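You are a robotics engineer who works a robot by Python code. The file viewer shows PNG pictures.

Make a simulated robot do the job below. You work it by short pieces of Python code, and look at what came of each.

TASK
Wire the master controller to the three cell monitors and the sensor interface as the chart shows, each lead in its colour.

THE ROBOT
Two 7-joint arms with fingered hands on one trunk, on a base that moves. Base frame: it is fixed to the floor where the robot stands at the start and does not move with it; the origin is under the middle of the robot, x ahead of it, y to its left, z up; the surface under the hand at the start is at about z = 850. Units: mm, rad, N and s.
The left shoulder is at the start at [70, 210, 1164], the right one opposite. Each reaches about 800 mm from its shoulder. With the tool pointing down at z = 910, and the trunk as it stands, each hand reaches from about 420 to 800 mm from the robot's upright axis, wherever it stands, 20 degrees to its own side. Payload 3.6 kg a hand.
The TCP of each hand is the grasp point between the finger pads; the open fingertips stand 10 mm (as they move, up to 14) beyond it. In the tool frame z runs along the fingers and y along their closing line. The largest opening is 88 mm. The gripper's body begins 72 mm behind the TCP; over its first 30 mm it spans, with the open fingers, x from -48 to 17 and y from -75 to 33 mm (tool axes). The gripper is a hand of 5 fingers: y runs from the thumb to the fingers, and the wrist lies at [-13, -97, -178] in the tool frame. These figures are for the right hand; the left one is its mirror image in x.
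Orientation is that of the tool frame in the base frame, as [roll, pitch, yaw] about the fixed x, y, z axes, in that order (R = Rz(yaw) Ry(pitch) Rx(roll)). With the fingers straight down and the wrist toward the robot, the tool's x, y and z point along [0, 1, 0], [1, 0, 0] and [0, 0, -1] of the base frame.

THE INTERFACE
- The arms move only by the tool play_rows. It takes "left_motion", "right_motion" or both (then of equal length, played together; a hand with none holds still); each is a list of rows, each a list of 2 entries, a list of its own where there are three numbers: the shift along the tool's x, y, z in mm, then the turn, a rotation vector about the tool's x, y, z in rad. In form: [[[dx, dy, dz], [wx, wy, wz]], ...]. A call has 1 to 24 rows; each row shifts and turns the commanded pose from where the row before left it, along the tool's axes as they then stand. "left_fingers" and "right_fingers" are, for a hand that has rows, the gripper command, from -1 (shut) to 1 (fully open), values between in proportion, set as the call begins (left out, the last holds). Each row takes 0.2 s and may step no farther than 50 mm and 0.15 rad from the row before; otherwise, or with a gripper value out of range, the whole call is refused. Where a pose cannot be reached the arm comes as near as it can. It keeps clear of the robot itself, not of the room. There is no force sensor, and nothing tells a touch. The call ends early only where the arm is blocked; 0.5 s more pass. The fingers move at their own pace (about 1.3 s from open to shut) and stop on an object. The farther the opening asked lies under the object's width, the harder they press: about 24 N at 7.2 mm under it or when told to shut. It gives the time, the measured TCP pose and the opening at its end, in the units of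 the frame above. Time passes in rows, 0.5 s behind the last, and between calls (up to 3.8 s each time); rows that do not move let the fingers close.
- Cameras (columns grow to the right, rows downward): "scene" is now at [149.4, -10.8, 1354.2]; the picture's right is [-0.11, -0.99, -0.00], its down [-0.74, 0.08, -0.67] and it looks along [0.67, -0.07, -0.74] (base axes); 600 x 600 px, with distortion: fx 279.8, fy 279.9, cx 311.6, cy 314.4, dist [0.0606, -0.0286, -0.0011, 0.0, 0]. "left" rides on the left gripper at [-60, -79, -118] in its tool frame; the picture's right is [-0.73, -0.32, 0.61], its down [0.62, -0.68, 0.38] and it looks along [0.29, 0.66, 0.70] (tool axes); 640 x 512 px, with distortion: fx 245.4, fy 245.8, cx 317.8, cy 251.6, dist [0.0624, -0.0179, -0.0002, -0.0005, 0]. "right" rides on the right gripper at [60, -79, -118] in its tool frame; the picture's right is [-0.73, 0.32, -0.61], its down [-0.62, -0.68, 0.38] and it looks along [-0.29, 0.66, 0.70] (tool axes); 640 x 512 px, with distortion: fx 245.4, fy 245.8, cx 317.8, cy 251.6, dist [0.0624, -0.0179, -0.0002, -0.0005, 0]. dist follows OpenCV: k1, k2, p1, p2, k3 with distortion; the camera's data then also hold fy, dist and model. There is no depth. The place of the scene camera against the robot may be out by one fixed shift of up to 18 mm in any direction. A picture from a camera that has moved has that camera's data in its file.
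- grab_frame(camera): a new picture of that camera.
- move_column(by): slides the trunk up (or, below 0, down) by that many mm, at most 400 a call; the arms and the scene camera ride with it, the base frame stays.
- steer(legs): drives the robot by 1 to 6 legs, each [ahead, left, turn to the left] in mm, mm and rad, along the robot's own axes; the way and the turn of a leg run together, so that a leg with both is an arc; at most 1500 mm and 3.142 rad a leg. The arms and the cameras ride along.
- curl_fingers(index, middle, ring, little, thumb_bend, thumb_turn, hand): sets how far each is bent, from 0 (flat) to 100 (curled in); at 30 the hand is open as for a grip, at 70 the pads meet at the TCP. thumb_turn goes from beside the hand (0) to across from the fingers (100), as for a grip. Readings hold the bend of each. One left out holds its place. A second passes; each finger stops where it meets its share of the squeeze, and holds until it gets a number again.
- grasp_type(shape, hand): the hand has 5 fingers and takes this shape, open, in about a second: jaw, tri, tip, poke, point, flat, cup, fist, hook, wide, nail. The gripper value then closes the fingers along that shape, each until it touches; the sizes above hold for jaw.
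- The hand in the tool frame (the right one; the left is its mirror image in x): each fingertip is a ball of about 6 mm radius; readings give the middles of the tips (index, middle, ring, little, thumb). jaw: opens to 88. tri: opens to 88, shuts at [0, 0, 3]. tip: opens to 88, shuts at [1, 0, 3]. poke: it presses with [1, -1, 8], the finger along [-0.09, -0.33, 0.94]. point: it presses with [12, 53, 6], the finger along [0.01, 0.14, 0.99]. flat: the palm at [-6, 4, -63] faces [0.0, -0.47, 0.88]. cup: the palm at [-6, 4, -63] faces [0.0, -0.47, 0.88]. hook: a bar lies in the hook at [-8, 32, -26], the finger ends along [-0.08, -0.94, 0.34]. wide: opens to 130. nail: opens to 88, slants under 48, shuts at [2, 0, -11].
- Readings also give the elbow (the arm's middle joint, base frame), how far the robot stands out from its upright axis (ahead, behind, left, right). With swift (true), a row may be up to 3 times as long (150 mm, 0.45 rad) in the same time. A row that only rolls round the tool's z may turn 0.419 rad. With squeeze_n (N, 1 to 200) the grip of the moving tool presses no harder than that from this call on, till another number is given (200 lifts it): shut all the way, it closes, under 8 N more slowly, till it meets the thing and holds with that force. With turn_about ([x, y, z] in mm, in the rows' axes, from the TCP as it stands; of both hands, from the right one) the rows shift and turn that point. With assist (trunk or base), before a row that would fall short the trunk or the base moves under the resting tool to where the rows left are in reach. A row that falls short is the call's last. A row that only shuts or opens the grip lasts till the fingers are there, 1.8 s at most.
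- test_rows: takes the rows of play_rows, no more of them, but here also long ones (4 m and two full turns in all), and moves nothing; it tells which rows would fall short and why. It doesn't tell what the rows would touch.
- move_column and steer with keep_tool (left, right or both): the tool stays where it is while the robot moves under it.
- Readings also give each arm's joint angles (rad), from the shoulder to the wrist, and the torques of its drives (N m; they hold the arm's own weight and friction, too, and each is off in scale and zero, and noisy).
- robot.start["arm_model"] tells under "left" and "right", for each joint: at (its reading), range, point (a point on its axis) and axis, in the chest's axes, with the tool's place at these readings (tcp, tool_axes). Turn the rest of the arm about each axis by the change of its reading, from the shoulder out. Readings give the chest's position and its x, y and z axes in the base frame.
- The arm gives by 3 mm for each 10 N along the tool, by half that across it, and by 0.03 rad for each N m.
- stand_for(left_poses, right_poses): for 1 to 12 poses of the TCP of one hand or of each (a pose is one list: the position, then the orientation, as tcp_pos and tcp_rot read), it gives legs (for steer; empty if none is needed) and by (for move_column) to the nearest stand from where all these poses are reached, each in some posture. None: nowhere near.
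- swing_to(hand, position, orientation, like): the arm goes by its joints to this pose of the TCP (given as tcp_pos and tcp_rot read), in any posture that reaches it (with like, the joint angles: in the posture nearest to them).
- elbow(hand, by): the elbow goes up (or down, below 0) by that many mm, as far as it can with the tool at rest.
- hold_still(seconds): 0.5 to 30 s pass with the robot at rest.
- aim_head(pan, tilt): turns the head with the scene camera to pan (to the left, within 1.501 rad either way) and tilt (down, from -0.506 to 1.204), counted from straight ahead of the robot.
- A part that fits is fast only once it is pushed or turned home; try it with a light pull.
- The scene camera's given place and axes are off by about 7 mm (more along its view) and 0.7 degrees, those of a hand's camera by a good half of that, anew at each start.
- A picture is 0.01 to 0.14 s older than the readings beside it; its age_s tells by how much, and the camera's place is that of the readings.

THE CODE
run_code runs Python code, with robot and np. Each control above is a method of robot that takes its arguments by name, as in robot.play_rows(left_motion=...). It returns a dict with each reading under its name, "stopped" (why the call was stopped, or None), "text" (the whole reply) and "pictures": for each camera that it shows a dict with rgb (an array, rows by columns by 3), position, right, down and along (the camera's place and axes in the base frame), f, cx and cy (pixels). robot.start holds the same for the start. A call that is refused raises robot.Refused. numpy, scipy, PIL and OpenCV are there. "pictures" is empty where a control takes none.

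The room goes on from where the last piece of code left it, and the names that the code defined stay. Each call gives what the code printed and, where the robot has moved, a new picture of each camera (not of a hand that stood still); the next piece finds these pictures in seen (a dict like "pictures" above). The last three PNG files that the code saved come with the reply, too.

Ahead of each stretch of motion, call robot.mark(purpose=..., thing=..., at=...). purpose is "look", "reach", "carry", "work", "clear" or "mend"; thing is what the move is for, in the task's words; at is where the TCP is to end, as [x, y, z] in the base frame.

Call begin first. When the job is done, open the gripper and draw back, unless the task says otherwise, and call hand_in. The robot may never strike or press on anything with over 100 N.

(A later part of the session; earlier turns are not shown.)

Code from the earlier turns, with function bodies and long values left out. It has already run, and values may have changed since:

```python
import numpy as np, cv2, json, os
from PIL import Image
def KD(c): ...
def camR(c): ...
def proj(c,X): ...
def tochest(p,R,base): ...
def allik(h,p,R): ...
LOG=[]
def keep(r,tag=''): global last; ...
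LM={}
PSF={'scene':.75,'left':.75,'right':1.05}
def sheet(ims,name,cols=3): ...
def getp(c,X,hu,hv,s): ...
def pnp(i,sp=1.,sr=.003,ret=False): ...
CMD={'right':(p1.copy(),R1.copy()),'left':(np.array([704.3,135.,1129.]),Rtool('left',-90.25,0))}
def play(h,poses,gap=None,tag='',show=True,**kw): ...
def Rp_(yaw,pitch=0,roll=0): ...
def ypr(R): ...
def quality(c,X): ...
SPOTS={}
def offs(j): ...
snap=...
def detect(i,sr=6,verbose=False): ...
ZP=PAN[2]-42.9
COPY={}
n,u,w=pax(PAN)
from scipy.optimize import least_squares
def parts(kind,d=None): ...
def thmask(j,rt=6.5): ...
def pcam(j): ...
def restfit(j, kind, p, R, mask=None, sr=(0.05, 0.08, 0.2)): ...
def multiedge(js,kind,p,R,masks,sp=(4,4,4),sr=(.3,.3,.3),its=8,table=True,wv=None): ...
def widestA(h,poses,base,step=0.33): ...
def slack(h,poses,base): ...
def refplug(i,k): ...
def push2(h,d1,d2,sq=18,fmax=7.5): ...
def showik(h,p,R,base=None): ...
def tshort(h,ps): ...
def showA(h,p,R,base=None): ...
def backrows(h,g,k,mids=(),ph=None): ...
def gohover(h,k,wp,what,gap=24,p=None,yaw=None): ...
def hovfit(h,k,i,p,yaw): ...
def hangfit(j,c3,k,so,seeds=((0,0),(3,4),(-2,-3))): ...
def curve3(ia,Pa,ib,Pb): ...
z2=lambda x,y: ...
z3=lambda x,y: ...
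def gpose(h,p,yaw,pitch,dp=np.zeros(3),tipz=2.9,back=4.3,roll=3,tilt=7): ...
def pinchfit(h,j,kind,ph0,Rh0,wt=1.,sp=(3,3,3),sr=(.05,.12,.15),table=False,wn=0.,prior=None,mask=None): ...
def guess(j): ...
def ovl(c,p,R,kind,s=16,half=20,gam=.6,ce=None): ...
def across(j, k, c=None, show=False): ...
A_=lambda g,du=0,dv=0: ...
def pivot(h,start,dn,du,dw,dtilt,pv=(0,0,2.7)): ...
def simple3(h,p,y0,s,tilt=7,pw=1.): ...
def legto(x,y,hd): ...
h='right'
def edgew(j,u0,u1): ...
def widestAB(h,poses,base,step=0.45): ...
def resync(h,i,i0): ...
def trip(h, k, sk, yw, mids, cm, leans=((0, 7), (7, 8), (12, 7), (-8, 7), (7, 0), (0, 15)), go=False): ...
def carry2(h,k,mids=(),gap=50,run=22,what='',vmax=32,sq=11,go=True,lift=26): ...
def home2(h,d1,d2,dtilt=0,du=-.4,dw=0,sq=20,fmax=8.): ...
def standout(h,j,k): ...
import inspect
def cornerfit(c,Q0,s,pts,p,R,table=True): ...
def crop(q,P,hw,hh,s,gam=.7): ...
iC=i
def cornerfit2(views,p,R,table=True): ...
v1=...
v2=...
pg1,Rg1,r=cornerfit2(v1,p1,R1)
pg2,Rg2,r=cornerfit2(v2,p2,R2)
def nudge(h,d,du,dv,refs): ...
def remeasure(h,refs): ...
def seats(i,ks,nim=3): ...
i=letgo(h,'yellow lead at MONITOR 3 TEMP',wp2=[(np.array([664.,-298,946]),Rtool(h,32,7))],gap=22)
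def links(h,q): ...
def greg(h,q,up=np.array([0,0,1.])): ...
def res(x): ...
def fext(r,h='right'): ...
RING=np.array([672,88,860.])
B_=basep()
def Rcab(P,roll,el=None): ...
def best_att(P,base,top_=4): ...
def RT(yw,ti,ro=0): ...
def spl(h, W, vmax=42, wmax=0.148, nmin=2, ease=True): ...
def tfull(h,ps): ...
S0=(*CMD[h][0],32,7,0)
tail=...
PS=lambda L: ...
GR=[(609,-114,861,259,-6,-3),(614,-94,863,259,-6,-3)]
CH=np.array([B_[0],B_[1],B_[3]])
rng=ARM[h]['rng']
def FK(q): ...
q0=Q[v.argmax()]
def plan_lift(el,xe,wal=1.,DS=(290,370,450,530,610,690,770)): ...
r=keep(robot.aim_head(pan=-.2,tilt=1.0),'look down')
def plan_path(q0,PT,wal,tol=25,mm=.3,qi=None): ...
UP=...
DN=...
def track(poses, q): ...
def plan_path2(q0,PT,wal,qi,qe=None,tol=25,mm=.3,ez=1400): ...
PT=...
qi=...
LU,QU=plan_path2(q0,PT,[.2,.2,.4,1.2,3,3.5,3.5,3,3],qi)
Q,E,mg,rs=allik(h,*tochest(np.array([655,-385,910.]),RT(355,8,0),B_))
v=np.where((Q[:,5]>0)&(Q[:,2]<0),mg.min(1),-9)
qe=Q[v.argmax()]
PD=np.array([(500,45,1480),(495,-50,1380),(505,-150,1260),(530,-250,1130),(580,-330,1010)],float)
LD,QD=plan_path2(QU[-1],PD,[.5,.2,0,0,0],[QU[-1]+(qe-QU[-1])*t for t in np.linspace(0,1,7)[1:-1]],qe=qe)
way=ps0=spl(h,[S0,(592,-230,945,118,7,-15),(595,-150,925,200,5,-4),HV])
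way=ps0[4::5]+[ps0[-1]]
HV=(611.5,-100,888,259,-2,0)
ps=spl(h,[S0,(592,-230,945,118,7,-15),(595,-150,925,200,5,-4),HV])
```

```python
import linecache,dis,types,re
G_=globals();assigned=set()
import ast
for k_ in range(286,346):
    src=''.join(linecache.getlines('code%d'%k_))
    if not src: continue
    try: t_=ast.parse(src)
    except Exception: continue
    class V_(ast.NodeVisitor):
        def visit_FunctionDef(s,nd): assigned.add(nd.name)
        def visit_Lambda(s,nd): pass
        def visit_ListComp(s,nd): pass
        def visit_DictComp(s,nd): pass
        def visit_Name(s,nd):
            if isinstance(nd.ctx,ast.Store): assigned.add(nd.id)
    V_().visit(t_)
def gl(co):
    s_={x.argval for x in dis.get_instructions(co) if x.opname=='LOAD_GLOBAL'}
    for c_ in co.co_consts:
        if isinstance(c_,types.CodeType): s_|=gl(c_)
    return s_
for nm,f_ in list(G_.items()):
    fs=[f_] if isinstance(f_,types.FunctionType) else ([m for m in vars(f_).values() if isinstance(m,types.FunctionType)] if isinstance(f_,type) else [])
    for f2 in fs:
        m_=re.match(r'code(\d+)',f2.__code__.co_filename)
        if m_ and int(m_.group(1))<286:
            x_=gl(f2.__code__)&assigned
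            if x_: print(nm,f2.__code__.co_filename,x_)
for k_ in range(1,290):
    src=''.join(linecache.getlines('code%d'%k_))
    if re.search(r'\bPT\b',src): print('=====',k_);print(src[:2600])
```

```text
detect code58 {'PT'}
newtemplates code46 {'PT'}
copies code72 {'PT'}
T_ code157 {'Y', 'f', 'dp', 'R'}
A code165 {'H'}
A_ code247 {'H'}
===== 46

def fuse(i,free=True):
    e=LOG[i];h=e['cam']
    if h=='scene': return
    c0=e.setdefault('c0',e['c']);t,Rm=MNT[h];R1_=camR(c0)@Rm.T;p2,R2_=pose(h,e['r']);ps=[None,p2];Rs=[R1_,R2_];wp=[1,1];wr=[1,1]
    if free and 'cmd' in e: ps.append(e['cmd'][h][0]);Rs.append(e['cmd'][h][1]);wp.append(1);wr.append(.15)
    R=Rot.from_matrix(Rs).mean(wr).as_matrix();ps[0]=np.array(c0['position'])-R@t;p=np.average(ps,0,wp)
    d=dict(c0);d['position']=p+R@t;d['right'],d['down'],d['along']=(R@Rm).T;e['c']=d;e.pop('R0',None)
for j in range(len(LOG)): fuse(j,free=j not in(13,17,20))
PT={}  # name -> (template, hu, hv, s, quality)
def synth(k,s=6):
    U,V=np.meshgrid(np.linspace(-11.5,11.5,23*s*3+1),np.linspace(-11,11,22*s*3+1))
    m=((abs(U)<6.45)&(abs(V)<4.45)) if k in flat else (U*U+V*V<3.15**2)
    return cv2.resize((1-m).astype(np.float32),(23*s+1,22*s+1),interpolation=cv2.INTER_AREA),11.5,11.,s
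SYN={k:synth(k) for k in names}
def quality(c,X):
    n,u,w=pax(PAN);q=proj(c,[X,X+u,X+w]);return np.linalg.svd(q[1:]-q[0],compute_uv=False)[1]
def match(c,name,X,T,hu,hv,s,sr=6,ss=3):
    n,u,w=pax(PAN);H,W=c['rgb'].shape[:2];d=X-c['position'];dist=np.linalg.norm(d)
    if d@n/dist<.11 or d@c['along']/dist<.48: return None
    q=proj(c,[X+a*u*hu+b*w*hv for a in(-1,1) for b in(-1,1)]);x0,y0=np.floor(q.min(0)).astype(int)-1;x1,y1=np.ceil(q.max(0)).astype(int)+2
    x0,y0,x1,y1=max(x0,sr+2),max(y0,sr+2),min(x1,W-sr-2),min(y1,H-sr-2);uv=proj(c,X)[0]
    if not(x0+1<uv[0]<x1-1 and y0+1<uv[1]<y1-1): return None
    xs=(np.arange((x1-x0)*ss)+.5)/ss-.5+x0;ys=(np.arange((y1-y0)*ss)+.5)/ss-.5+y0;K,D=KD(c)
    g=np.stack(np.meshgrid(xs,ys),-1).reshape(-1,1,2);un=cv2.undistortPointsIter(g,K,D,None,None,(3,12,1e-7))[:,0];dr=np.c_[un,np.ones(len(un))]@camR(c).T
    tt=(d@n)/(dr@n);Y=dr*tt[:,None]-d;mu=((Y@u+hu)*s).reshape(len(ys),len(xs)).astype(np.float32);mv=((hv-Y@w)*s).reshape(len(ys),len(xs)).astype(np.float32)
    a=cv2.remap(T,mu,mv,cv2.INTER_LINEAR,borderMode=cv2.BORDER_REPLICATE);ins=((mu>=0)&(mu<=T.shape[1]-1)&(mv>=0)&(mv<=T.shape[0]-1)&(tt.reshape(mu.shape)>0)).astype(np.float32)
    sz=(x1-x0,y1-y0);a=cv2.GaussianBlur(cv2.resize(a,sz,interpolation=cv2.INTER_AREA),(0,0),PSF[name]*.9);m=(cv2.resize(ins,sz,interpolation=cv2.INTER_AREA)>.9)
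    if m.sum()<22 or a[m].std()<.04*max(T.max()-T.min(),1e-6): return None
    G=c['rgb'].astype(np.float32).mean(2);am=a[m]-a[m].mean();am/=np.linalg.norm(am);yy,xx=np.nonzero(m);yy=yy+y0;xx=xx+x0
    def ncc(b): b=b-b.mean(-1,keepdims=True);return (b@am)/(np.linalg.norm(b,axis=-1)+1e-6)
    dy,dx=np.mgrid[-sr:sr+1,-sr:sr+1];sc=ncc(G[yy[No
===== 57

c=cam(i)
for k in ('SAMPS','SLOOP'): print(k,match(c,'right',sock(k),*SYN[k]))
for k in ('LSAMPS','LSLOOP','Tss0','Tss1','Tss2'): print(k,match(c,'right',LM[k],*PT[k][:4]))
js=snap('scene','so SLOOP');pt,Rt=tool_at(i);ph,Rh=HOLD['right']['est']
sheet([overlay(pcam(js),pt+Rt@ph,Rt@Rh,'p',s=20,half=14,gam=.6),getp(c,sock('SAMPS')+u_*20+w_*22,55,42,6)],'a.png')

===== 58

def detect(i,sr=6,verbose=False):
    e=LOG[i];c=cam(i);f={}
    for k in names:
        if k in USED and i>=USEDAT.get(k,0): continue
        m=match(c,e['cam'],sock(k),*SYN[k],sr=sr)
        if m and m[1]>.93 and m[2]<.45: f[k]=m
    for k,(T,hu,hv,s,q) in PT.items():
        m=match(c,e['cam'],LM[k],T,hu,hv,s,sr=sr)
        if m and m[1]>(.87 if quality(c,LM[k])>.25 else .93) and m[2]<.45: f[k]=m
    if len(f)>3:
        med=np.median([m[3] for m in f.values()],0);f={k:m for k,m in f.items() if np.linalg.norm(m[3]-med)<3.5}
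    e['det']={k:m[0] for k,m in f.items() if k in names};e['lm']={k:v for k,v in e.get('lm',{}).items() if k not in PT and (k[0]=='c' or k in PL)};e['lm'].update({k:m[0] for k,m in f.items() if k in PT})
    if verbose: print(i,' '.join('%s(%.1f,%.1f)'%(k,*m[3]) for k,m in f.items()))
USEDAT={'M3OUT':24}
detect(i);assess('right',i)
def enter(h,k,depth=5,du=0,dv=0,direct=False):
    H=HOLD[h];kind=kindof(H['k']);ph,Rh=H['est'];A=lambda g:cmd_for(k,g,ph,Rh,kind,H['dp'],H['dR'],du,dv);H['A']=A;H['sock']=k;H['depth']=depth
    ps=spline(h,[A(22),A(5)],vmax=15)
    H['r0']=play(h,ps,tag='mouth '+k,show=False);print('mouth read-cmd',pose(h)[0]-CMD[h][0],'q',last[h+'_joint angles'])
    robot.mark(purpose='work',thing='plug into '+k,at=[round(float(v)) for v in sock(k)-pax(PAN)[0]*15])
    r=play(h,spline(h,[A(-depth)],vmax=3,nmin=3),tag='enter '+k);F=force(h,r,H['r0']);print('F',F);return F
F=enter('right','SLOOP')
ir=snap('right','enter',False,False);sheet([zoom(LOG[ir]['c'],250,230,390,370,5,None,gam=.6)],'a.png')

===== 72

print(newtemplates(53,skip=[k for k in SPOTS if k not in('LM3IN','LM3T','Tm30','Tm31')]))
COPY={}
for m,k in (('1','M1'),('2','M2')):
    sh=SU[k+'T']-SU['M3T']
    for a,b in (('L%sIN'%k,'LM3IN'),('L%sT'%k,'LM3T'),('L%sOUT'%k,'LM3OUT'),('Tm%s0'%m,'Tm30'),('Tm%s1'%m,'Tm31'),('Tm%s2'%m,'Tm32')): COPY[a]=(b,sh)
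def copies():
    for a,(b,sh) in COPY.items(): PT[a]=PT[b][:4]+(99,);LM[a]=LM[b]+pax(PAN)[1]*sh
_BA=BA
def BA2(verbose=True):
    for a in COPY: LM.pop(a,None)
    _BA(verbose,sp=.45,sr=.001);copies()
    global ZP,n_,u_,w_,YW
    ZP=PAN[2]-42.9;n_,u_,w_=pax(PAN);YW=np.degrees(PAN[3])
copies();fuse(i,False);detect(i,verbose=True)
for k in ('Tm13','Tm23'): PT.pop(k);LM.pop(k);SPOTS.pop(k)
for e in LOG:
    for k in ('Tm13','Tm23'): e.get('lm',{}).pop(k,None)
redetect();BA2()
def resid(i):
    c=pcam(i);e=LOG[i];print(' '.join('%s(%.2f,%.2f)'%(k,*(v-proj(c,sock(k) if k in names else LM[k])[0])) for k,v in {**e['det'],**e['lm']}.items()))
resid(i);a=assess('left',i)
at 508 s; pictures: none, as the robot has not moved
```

```python
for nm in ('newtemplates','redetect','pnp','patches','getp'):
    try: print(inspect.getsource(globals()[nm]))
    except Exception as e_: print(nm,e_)
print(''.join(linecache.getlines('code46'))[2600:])
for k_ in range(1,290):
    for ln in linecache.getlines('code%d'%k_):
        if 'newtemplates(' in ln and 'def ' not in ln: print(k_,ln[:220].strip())
print(list(SPOTS),[k for k in LM if k[0] in 'LT'],COPY.keys())
import gc
cand=[o_ for o_ in gc.get_objects() if isinstance(o_,dict) and 'LSAMPS' in o_ and isinstance(o_['LSAMPS'],tuple) and len(o_['LSAMPS'])==5 and isinstance(o_['LSAMPS'][0],np.ndarray) and o_['LSAMPS'][0].ndim==2];print(len(cand))
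```

```text
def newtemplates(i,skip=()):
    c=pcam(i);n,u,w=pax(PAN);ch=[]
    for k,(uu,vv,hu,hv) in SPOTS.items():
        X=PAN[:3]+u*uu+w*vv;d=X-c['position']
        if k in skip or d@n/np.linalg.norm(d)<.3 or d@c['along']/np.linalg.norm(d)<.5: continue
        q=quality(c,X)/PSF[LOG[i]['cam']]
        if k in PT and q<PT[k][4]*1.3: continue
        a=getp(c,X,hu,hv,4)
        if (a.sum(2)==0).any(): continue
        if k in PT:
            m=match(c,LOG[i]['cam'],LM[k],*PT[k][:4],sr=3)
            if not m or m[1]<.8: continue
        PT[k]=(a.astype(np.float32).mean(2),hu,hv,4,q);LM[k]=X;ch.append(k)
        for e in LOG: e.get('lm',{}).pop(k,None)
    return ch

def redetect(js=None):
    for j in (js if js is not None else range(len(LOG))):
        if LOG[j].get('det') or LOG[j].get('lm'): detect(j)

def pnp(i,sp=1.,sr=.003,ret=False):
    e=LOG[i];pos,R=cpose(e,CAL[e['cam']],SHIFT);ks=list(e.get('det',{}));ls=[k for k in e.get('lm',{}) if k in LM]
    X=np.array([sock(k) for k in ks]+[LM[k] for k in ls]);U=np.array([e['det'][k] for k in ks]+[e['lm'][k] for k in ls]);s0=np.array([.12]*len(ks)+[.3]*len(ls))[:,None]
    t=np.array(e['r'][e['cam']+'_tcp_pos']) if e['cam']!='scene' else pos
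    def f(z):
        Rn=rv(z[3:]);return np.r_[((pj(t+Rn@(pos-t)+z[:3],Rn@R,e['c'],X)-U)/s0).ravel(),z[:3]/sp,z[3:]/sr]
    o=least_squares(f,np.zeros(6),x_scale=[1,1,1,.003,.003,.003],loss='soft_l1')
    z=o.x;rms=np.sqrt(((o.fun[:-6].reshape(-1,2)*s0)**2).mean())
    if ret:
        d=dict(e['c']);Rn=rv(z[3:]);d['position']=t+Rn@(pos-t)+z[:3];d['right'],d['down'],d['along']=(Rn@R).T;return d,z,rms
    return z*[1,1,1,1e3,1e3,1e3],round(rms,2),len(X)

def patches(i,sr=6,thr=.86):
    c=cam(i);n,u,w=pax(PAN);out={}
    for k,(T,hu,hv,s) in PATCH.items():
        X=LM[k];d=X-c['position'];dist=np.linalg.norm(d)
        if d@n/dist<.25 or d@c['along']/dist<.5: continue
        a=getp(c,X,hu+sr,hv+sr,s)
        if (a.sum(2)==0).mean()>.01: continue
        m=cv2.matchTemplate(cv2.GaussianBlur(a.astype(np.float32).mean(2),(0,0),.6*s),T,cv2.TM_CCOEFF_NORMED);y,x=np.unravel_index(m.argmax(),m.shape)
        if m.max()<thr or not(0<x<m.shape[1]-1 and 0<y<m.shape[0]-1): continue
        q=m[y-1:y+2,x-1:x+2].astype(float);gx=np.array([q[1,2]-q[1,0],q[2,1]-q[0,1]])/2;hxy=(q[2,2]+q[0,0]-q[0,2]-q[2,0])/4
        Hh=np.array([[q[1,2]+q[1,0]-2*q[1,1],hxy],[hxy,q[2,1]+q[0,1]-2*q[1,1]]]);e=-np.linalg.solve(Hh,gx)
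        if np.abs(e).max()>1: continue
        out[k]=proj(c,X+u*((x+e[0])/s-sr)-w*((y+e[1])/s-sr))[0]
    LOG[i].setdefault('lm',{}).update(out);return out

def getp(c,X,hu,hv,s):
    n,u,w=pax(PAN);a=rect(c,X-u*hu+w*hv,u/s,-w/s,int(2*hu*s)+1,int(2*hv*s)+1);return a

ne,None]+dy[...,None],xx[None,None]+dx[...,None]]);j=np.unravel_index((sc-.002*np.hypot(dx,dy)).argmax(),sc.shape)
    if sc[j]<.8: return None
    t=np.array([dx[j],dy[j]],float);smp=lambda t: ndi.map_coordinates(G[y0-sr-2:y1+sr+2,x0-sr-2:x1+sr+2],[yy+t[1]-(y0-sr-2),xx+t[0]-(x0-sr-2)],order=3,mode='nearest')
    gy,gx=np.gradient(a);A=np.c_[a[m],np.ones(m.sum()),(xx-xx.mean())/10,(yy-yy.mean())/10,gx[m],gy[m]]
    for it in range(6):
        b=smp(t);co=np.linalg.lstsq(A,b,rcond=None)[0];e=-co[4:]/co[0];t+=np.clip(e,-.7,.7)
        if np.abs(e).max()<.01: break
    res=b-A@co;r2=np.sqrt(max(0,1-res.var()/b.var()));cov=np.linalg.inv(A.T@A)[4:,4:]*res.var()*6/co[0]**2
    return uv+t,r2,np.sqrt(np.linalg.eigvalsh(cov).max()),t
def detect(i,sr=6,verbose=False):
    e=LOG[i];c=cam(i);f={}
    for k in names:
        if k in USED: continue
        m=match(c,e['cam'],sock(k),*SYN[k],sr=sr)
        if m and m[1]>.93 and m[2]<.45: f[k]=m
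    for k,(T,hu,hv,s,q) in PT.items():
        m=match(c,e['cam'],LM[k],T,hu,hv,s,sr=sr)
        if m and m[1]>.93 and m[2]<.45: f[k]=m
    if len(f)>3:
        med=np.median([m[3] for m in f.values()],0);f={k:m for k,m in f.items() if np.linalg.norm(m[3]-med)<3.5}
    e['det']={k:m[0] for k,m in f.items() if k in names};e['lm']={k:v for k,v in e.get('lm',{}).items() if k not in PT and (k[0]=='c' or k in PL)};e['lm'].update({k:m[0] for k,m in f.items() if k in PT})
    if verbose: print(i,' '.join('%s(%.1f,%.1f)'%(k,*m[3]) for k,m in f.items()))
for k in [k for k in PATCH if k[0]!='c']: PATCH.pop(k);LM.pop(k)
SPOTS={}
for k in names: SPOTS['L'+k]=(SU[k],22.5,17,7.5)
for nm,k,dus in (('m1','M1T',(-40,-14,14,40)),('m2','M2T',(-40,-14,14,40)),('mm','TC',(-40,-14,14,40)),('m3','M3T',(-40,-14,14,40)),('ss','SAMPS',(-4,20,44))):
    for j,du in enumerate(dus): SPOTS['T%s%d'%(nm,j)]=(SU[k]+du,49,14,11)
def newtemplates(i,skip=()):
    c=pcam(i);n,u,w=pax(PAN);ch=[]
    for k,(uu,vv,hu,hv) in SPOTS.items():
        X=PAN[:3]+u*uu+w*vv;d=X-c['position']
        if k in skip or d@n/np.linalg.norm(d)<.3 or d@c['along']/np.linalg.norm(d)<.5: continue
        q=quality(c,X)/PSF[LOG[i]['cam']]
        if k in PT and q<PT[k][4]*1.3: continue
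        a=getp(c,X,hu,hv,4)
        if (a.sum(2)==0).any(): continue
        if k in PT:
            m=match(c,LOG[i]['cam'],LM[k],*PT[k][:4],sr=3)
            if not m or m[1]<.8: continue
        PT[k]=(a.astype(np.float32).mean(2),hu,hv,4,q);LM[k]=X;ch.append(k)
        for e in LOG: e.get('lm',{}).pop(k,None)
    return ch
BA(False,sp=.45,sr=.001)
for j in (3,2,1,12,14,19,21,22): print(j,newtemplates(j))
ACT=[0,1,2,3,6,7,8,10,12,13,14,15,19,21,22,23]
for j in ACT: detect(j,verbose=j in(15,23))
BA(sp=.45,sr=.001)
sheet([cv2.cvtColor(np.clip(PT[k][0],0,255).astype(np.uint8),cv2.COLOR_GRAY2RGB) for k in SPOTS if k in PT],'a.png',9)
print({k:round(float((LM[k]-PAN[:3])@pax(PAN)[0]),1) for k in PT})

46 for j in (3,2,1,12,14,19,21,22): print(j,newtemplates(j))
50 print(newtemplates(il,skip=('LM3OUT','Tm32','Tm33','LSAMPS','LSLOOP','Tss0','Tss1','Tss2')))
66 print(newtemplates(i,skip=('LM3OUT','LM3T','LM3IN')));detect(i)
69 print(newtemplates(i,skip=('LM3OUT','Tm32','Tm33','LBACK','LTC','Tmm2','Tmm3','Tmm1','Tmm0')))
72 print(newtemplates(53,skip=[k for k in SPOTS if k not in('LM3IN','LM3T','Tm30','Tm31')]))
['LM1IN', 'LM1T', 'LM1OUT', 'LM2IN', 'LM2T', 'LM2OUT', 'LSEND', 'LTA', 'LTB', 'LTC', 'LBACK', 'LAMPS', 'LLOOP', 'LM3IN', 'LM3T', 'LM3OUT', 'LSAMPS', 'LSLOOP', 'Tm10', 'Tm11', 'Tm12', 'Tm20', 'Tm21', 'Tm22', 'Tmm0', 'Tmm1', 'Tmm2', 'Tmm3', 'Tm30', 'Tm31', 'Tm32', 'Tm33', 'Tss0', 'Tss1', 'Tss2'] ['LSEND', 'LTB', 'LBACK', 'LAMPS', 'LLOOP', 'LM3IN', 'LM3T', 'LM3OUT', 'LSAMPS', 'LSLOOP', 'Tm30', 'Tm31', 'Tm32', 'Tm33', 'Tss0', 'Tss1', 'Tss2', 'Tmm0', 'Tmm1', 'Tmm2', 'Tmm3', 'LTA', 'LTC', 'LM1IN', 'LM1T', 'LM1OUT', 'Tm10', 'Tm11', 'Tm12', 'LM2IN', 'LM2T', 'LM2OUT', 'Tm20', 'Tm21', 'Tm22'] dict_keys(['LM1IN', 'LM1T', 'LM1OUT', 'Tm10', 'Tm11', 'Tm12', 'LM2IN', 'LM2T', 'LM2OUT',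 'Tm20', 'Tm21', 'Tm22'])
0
at 508 s; pictures: none, as the robot has not moved
```

```python
PTlift=PT;PT={}
def ray_(c,uv):
    K,D_=KD(c);un=cv2.undistortPointsIter(np.array(uv,float).reshape(1,1,2),K,D_,None,None,(3,20,1e-8))[0,0];return camR(c)@np.r_[un,1]
srcs={}
for k,(uu,vv,hu,hv) in SPOTS.items():
    if k in COPY or k not in LM: continue
    cs_=[]
    for q_,e in enumerate(LOG):
        if k in e.get('lm',{}) and e['cam']!='scene':
            c=e['c'];d=LM[k]-c['position']
            if d@n/np.linalg.norm(d)>.3 and d@c['along']/np.linalg.norm(d)>.5: cs_.append((quality(c,LM[k])/PSF[e['cam']],q_))
    for ql,q_ in sorted(cs_,reverse=True):
        c=pcam(q_);dr=ray_(c,LOG[q_]['lm'][k]);X=c['position']+dr*((LM[k]-c['position'])@n)/(dr@n);a=getp(c,X,hu,hv,4)
        if (a.sum(2)==0).any(): continue
        PT[k]=(a.astype(np.float32).mean(2),hu,hv,4,ql);srcs[k]=q_;break
for a_,(b_,sh) in COPY.items():
    if b_ in PT: PT[a_]=PT[b_][:4]+(99,)
print(srcs,len(PT))
sheet([cv2.cvtColor(np.clip(PT[k][0],0,255).astype(np.uint8),cv2.COLOR_GRAY2RGB) for k in srcs],'a.png',8)
for q_ in [q for q,e in enumerate(LOG) if e['tag'] in('so M3T','so LOOP','so TC','so SLOOP','clear M3T','clear TC','clear M1T') and e['cam']=='right']:
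    old=dict(LOG[q_].get('lm',{}));olddet=dict(LOG[q_].get('det',{}));z0=pnp(q_,.5,.0012);detect(q_);new=LOG[q_]['lm'];z1=pnp(q_,.5,.0012)
    dd=np.array([new[k]-old[k] for k in old if k in new and k in PT]);print(q_,LOG[q_]['tag'],len(old),len(new),'mean',dd.mean(0).round(2),'sd',dd.std(0).round(2),'pose change',(z1[0]-z0[0])[:3].round(2));LOG[q_]['lm']=old;LOG[q_]['det']=olddet
```

```text
{'LSEND': 200, 'LTA': 110, 'LTB': 220, 'LTC': 138, 'LBACK': 139, 'LAMPS': 22, 'LLOOP': 54, 'LM3IN': 21, 'LM3T': 15, 'LM3OUT': 15, 'LSAMPS': 22, 'LSLOOP': 52, 'Tmm0': 138, 'Tmm1': 215, 'Tmm2': 139, 'Tmm3': 138, 'Tm30': 21, 'Tm31': 23, 'Tm32': 23, 'Tm33': 23, 'Tss0': 36, 'Tss1': 36, 'Tss2': 52} 35
36 so SLOOP 4 4 mean [-0.01 -0.01] sd [0.04 0.05] pose change [-0.    0.   -0.01]
177 clear M1T 19 19 mean [0.02 0.  ] sd [0.06 0.04] pose change [-0.01  0.    0.01]
224 so TC 7 10 mean [ 0.04 -0.  ] sd [0.05 0.05] pose change [ 0.06 -0.17 -0.21]
231 clear TC 19 19 mean [0. 0.] sd [0.05 0.06] pose change [ 0.06 -0.04 -0.1 ]
235 so LOOP 9 9 mean [-0.01 -0.01] sd [0.06 0.04] pose change [-0.01  0.01  0.01]
250 so M3T 10 10 mean [-0.    0.02] sd [0.04 0.05] pose change [-0.    0.01  0.03]
258 clear M3T 13 13 mean [-0.01  0.01] sd [0.03 0.03] pose change [ 0.02 -0.01 -0.  ]
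at 508 s; pictures: a.png
```

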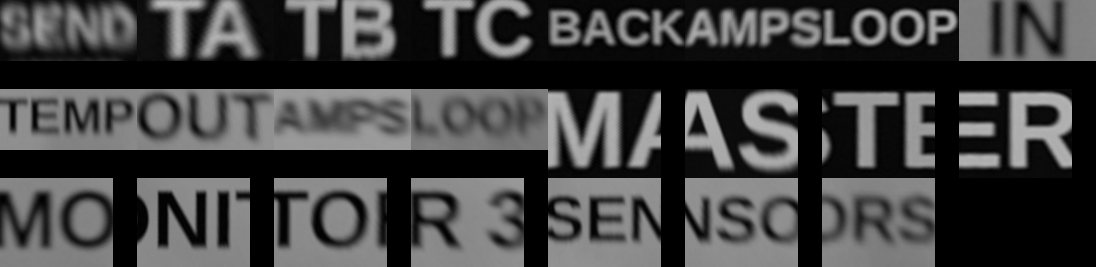

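```python
i=snap(h,'hover g1');iH=i;print(offs(i)[0],fext(last))
sheet([ovl(pcam(i),pg1,Rg1,'p',s=12,half=35,ce=pg1),ovl(pcam(i),pg2,Rg2,'p',s=12,half=35,ce=pg1)],'a.png')
Q0h=proj(pcam(i),pg1)[0].astype(int)-35;print(Q0h)
Image.fromarray(cv2.resize((255*(LOG[i]['c']['rgb'][Q0h[1]:Q0h[1]+70,Q0h[0]:Q0h[0]+70]/255.)**.6).astype(np.uint8),None,fx=16,fy=16,interpolation=cv2.INTER_CUBIC)).save('b.png')
```

```text
[1.57 2.05 0.54] [-0.08  0.84  0.23]
[254 270]
at 508 s; pictures: a.png, b.png
```

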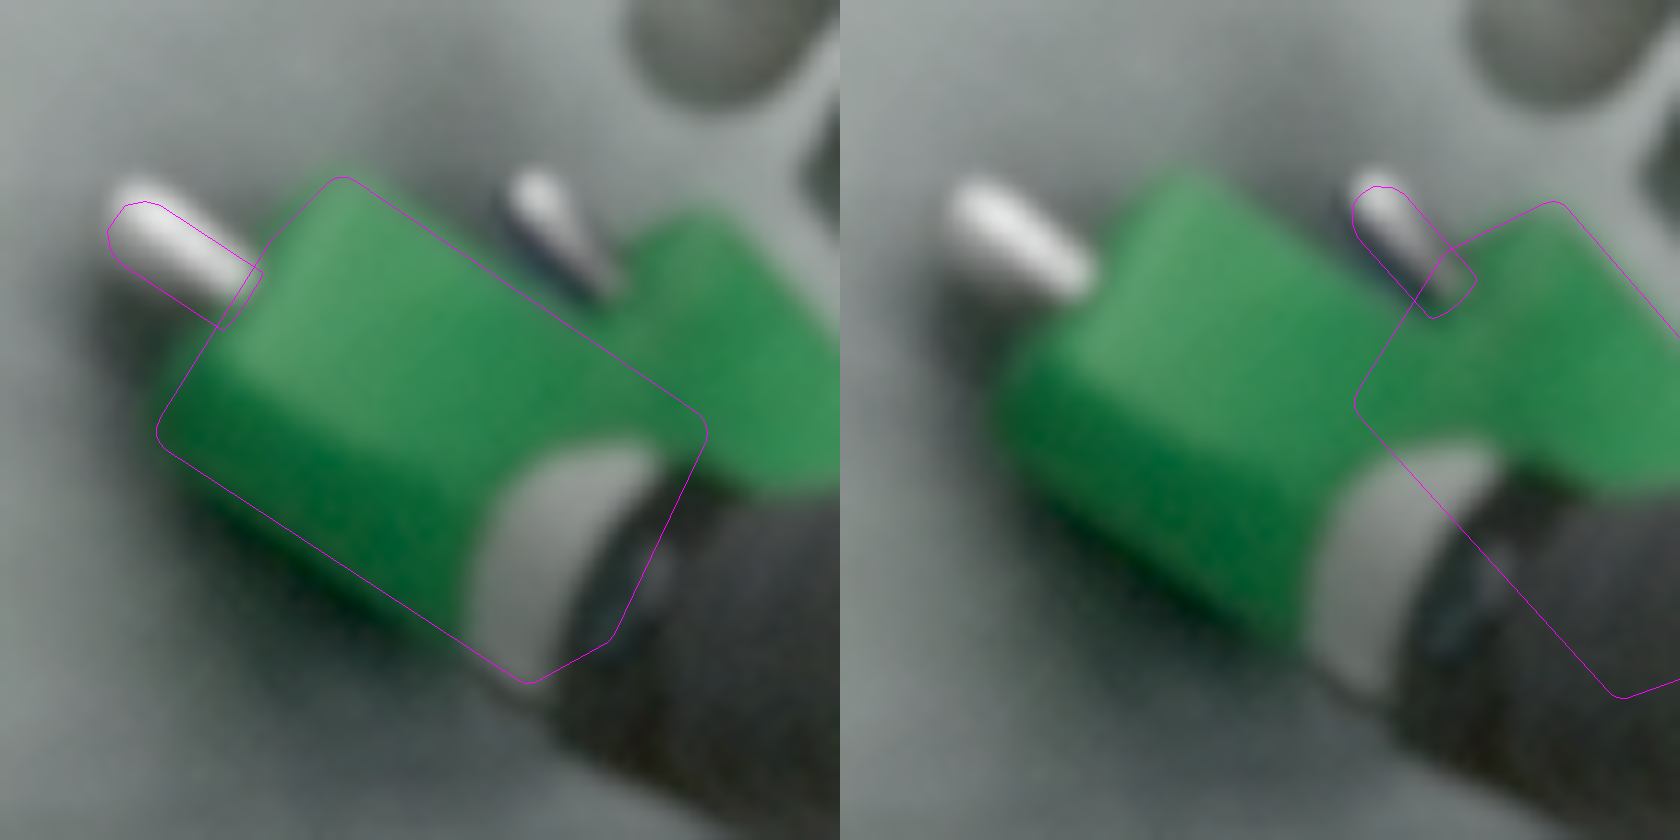

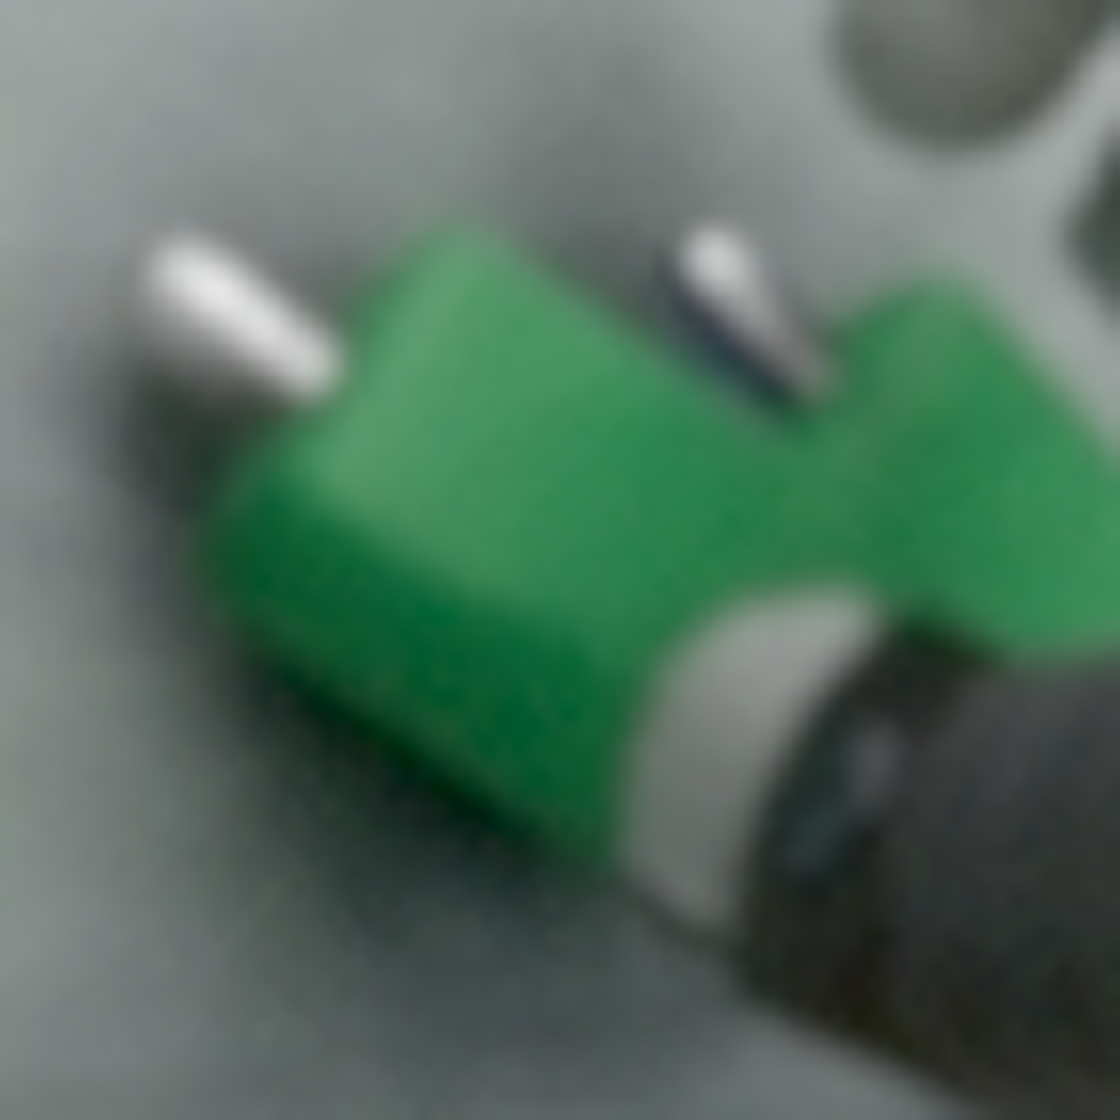

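```python
def nomask(j,p,R,grow=1.5,m=None):
    m=thmask(j) if m is None else m;c=pcam(j);mm=np.zeros(m.shape,np.uint8)
    for V_ in parts('p'):
        q=proj(c,V_@R.T+p);cv2.fillConvexPoly(mm,cv2.convexHull(np.round(q).astype(np.int32)),1)
    k_=int(2*grow+1);m=m.copy();m[cv2.dilate(mm,np.ones((k_,k_),np.uint8))>0]=0;return m
pg2f=np.r_[pg2[:2],ZP];Rg2f=Rp_(-110)
js_=(229,iC,iH);pg1b,Rg1b,ims=multiedge(js_,'p',pg1,Rg1,[nomask(j,pg2f,Rg2f) for j in js_]);sheet(ims,'a.png')
pg2b,Rg2b,ims=multiedge(js_,'p',pg2f,Rg2f,[nomask(j,pg1b,Rg1b) for j in js_]);sheet(ims,'b.png')
Y_=Rp_(ypr(Rg1b)[0]);print('g2 in g1 frame',Y_.T@(pg2b-pg1b),'pin tip',Y_.T@(pg2b+Rg2b[:,0]*23-pg1b))
```

```text
[613.16 -97.85 857.76] [-102.34    0.66   -9.45] cost 21.7 sd [0.17 0.21 0.25 1.48 1.54 1.01]
[605.04 -74.4  858.88] [-111.66   -1.59   14.8 ] cost 24.9 sd [0.19 0.23 0.29 2.33 1.22 0.96]
g2 in g1 frame [-21.17 -12.95   1.12] pin tip [  1.51 -16.67   0.49]
at 508 s; pictures: a.png, b.png
```

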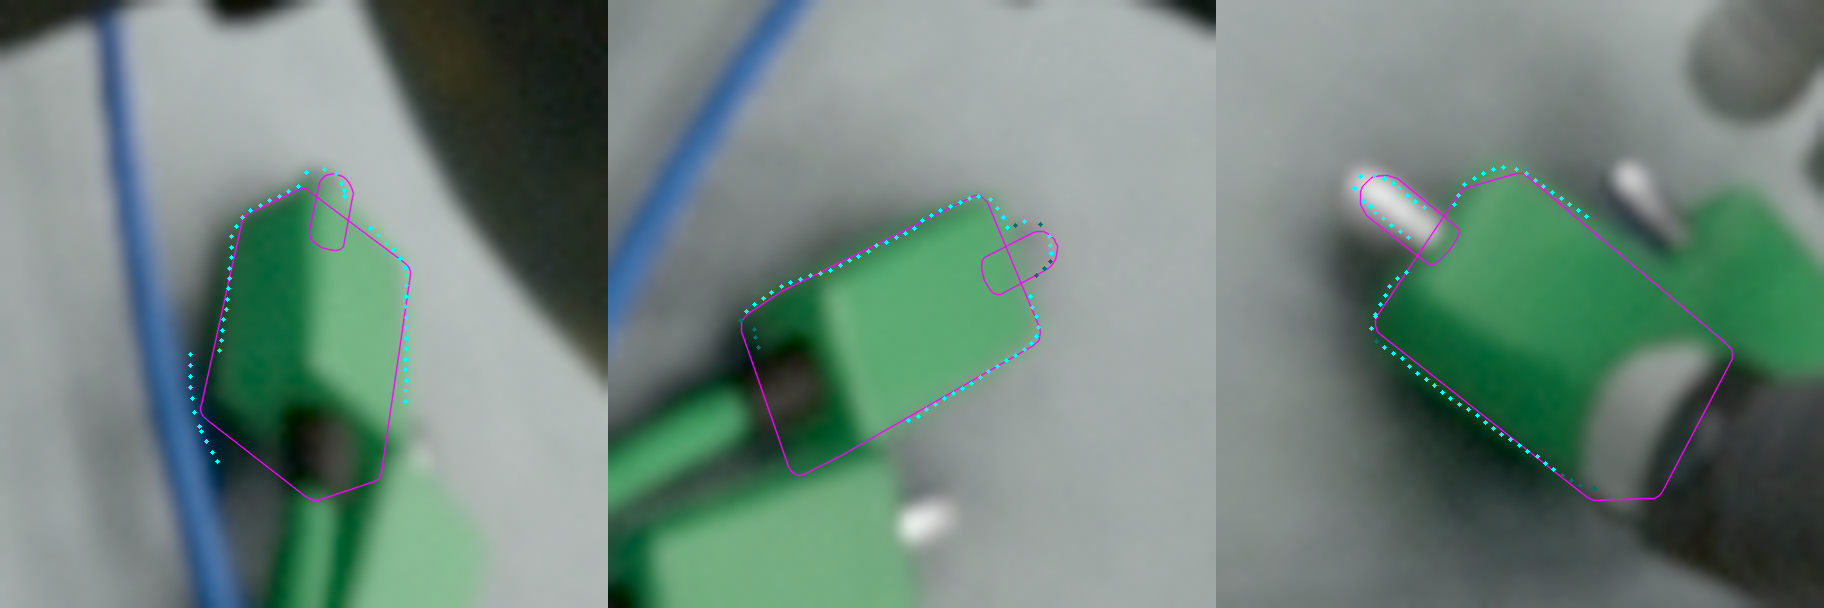

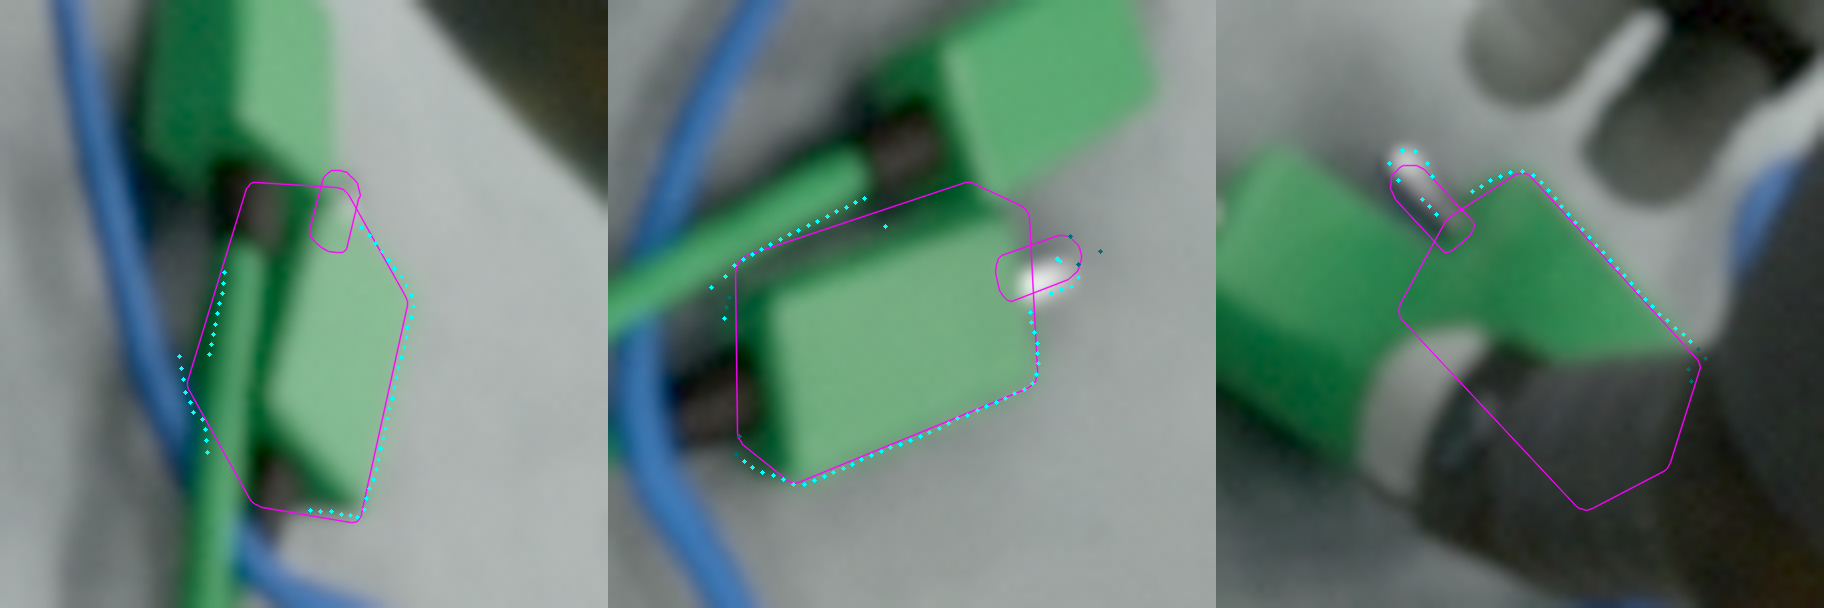

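```python
a,b,d=13.7,7.7,5.8
v3=(pcam(iH),Q0h,16,[((a,-b,d),(462,225)),((a,b,d),(300,470)),((a,b,-d),(205,560)),((21,0,0),(190,300)),((14.2,0,0),(325,385))])
pg1,Rg1,r=cornerfit2(v1+[v3],pg1,Rg1);print(pg1,ypr(Rg1),r)
v4=(pcam(iH),Q0h,16,[((a,-b,d),(945,278)),((21,0,0),(705,275))])
pg2,Rg2,r=cornerfit2(v2+[v4],pg2,Rg2);print(pg2,ypr(Rg2),r)
Y_=Rp_(ypr(Rg1)[0]);print('g2 in g1 frame',Y_.T@(pg2-pg1),'pin tip',Y_.T@(pg2+Rg2[:,0]*23-pg1))
sheet([ovl(pcam(j),pg1,Rg1,'p',s=10,half=30,ce=pg1) for j in (229,iC,iH)],'a.png')
```

```text
[613.06 -98.49 859.39] [-104.41  -11.08   -4.  ] [-0.8 -0.4  0.9  1.8  0.3 -0.3 -1.4  0.2  1.2  0.8  1.2 -1.3 -0.3 -0.2 -0.2  0.1  1.   1.8  0.4  0.3  0.6 -1.4 -0.  -0.5 -1.   1.5 -0.3  0.7  0.4 -0.  -0.2
  0.1 -0.3 -0.  -0.  -0. ]
[603.88 -74.65 857.42] [-111.13    0.32    6.54] [ 0.1 -0.2 -0.2  2.6 -0.6  0.4 -1.7 -1.7  0.7 -0.6 -0.5  0.6  0.3  0.8  2.1 -1.5  0.4 -1.2  0.6  0.9 -0.3 -0.   0.  -0. ]
g2 in g1 frame [-20.8  -14.82  -1.98] pin tip [  2.04 -17.51  -1.85]
at 508 s; pictures: a.png
```

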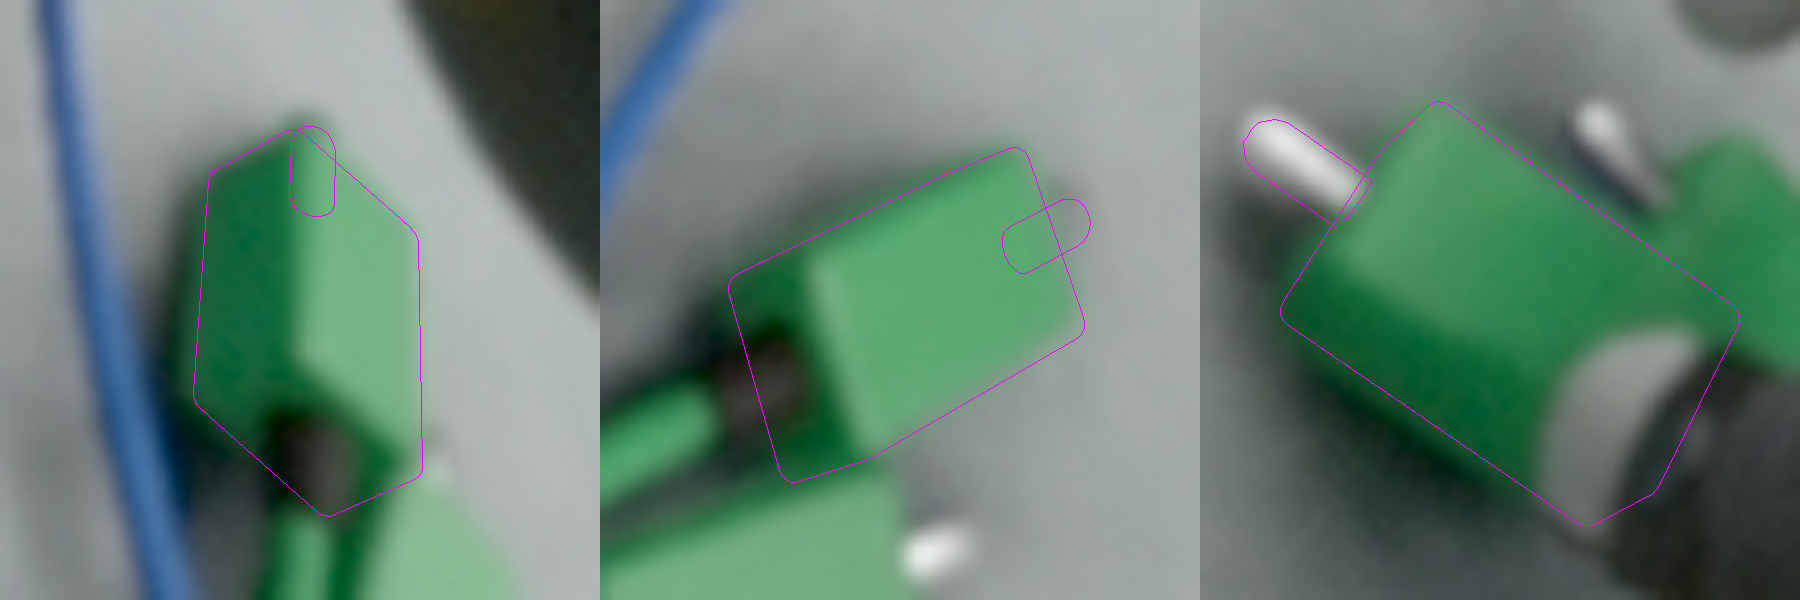

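```python
dp=np.array([1.7,2.3,.6]);g=gpose(h,pg1,258,-11,dp,back=3.8);f_=Rp_(255.6)[:,0];l_=Rp_(255.6)[:,1]
A_=g[0]+f_*23+l_*1.0+[0,0,-1.8]
W_=[(*CMD[h][0],259,-2,0),(*(A_+[0,0,11]-f_*2),258,-4,-3),(*A_,258,-4,-3)]
ps=spl(h,W_,vmax=11,nmin=4)+[(g[0]+f_*x+l_*1.0+[0,0,z],g[1]) for x,z in((19,-1.8),(13.5,-1.7),(8,-1.4),(3,-.8),(0,-.2))]
print(len(ps),g[0],tshort(h,ps))
if tshort(h,ps)=='OK':
    r=play(h,ps,tag='down g1');print(fext(r));i=snap(h,'down g1',free=False);print(offs(i)[0])
    sheet([ovl(pcam(i),pg1,Rg1,'p',s=12,half=35,ce=pg1)],'a.png')
```

```text
10 [612.24 -97.37 862.41] OK
t 511.1 stop None | read-cmd [ 0.59  2.12 -1.01] [-0.13  0.45 -0.07] gap 22.0 
  q [1.278, 0.335, -2.185, 0.85, -0.806, 1.417, 0.473] tau [14.64, 0.02, 3.95, -0.8, 0.43, 0.4, 0.06] 
  tips [[7.1, 16.9, 2.9], [-6.6, 17.4, 2.9], [-1.7, -18.6, 3.3]] chest [158.8, 87.3, 1322.0]
[-0.53  1.5   0.03]
[ 1.12  1.91 -0.75]
at 511 s; pictures: scene, right, a.png
```

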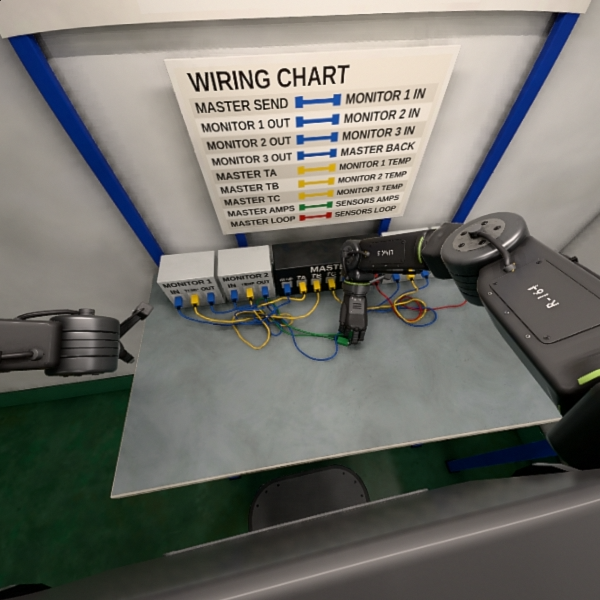

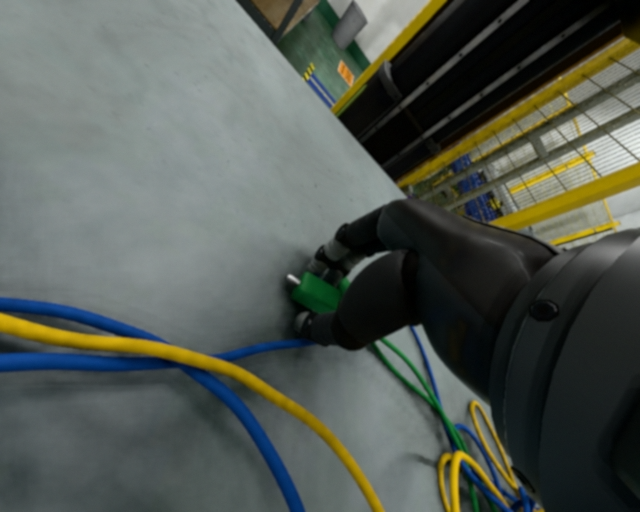

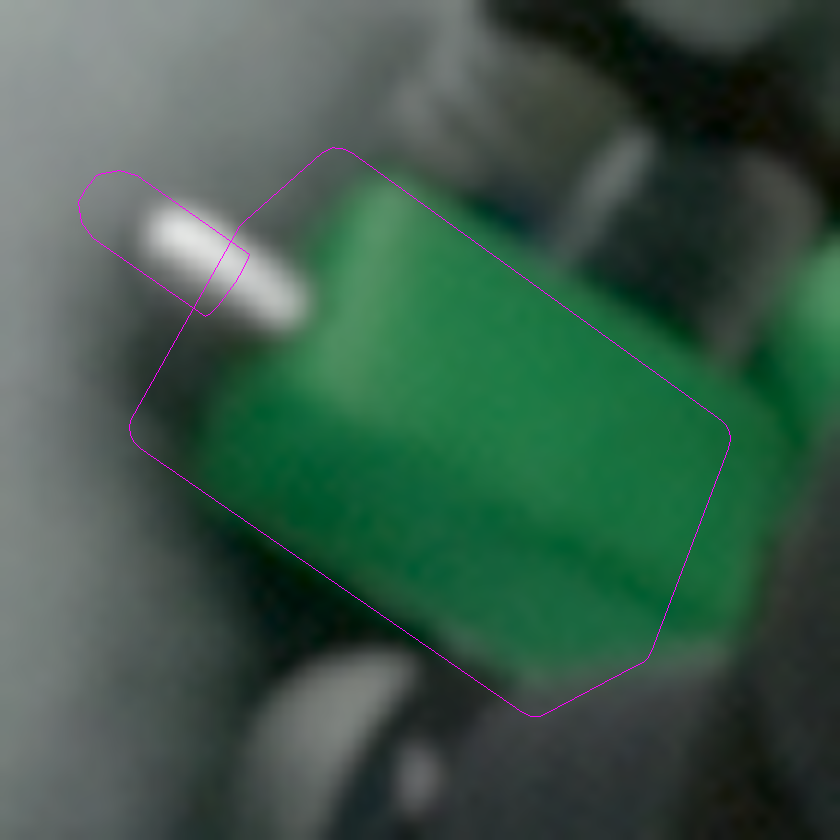

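```python
iD=i;Q0d=proj(pcam(i),pg1)[0].astype(int)-35
Image.fromarray(cv2.resize((255*(LOG[i]['c']['rgb'][Q0d[1]-10:Q0d[1]+70,Q0d[0]:Q0d[0]+90]/255.)**.55).astype(np.uint8),None,fx=14,fy=14,interpolation=cv2.INTER_CUBIC)).save('b.png')
ims=[]
m=nomask(i,pg2-f_*14,Rg2)
for pi_ in (-8,-14,-20):
    p_,R_,I=restfit(i,'p',pg1-f_*4,Rp_(255.6,pi_),mask=m);ims.append(I['im'])
sheet(ims,'a.png')
js=snap('scene','down g1',lm=False);Image.fromarray(crop(js,[610,-80,860],30,30,16)).save('c.png')
```

```text
[611.76 -93.32 858.63] [-100.68   -8.76   -0.25] rms 0.30 in hand [-1.6   2.83  3.12] [ 1.7  -4.85  3.09] tips [[8.2, -14.2, 1.7], [-5.4, -14.4, 0.5], [0.6, 21.4, -1.3]]
[612.36 -93.74 859.47] [-103.51  -12.52   -0.31] rms 0.30 in hand [-1.38  2.21  2.22] [-0.86 -8.77  3.26] tips [[8.7, -14.5, 1.5], [-4.8, -15.3, -0.6], [-0.5, 20.7, -2.3]]
[613.03 -94.38 860.57] [-107.74  -18.38   -0.14] rms 0.29 in hand [-0.96  1.49  1.05] [ -4.63 -14.88   3.78] tips [[9.4, -14.6, 1.6], [-3.7, -16.5, -1.8], [-1.7, 19.7, -4.1]]
at 511 s; pictures: b.png, a.png, c.png
```

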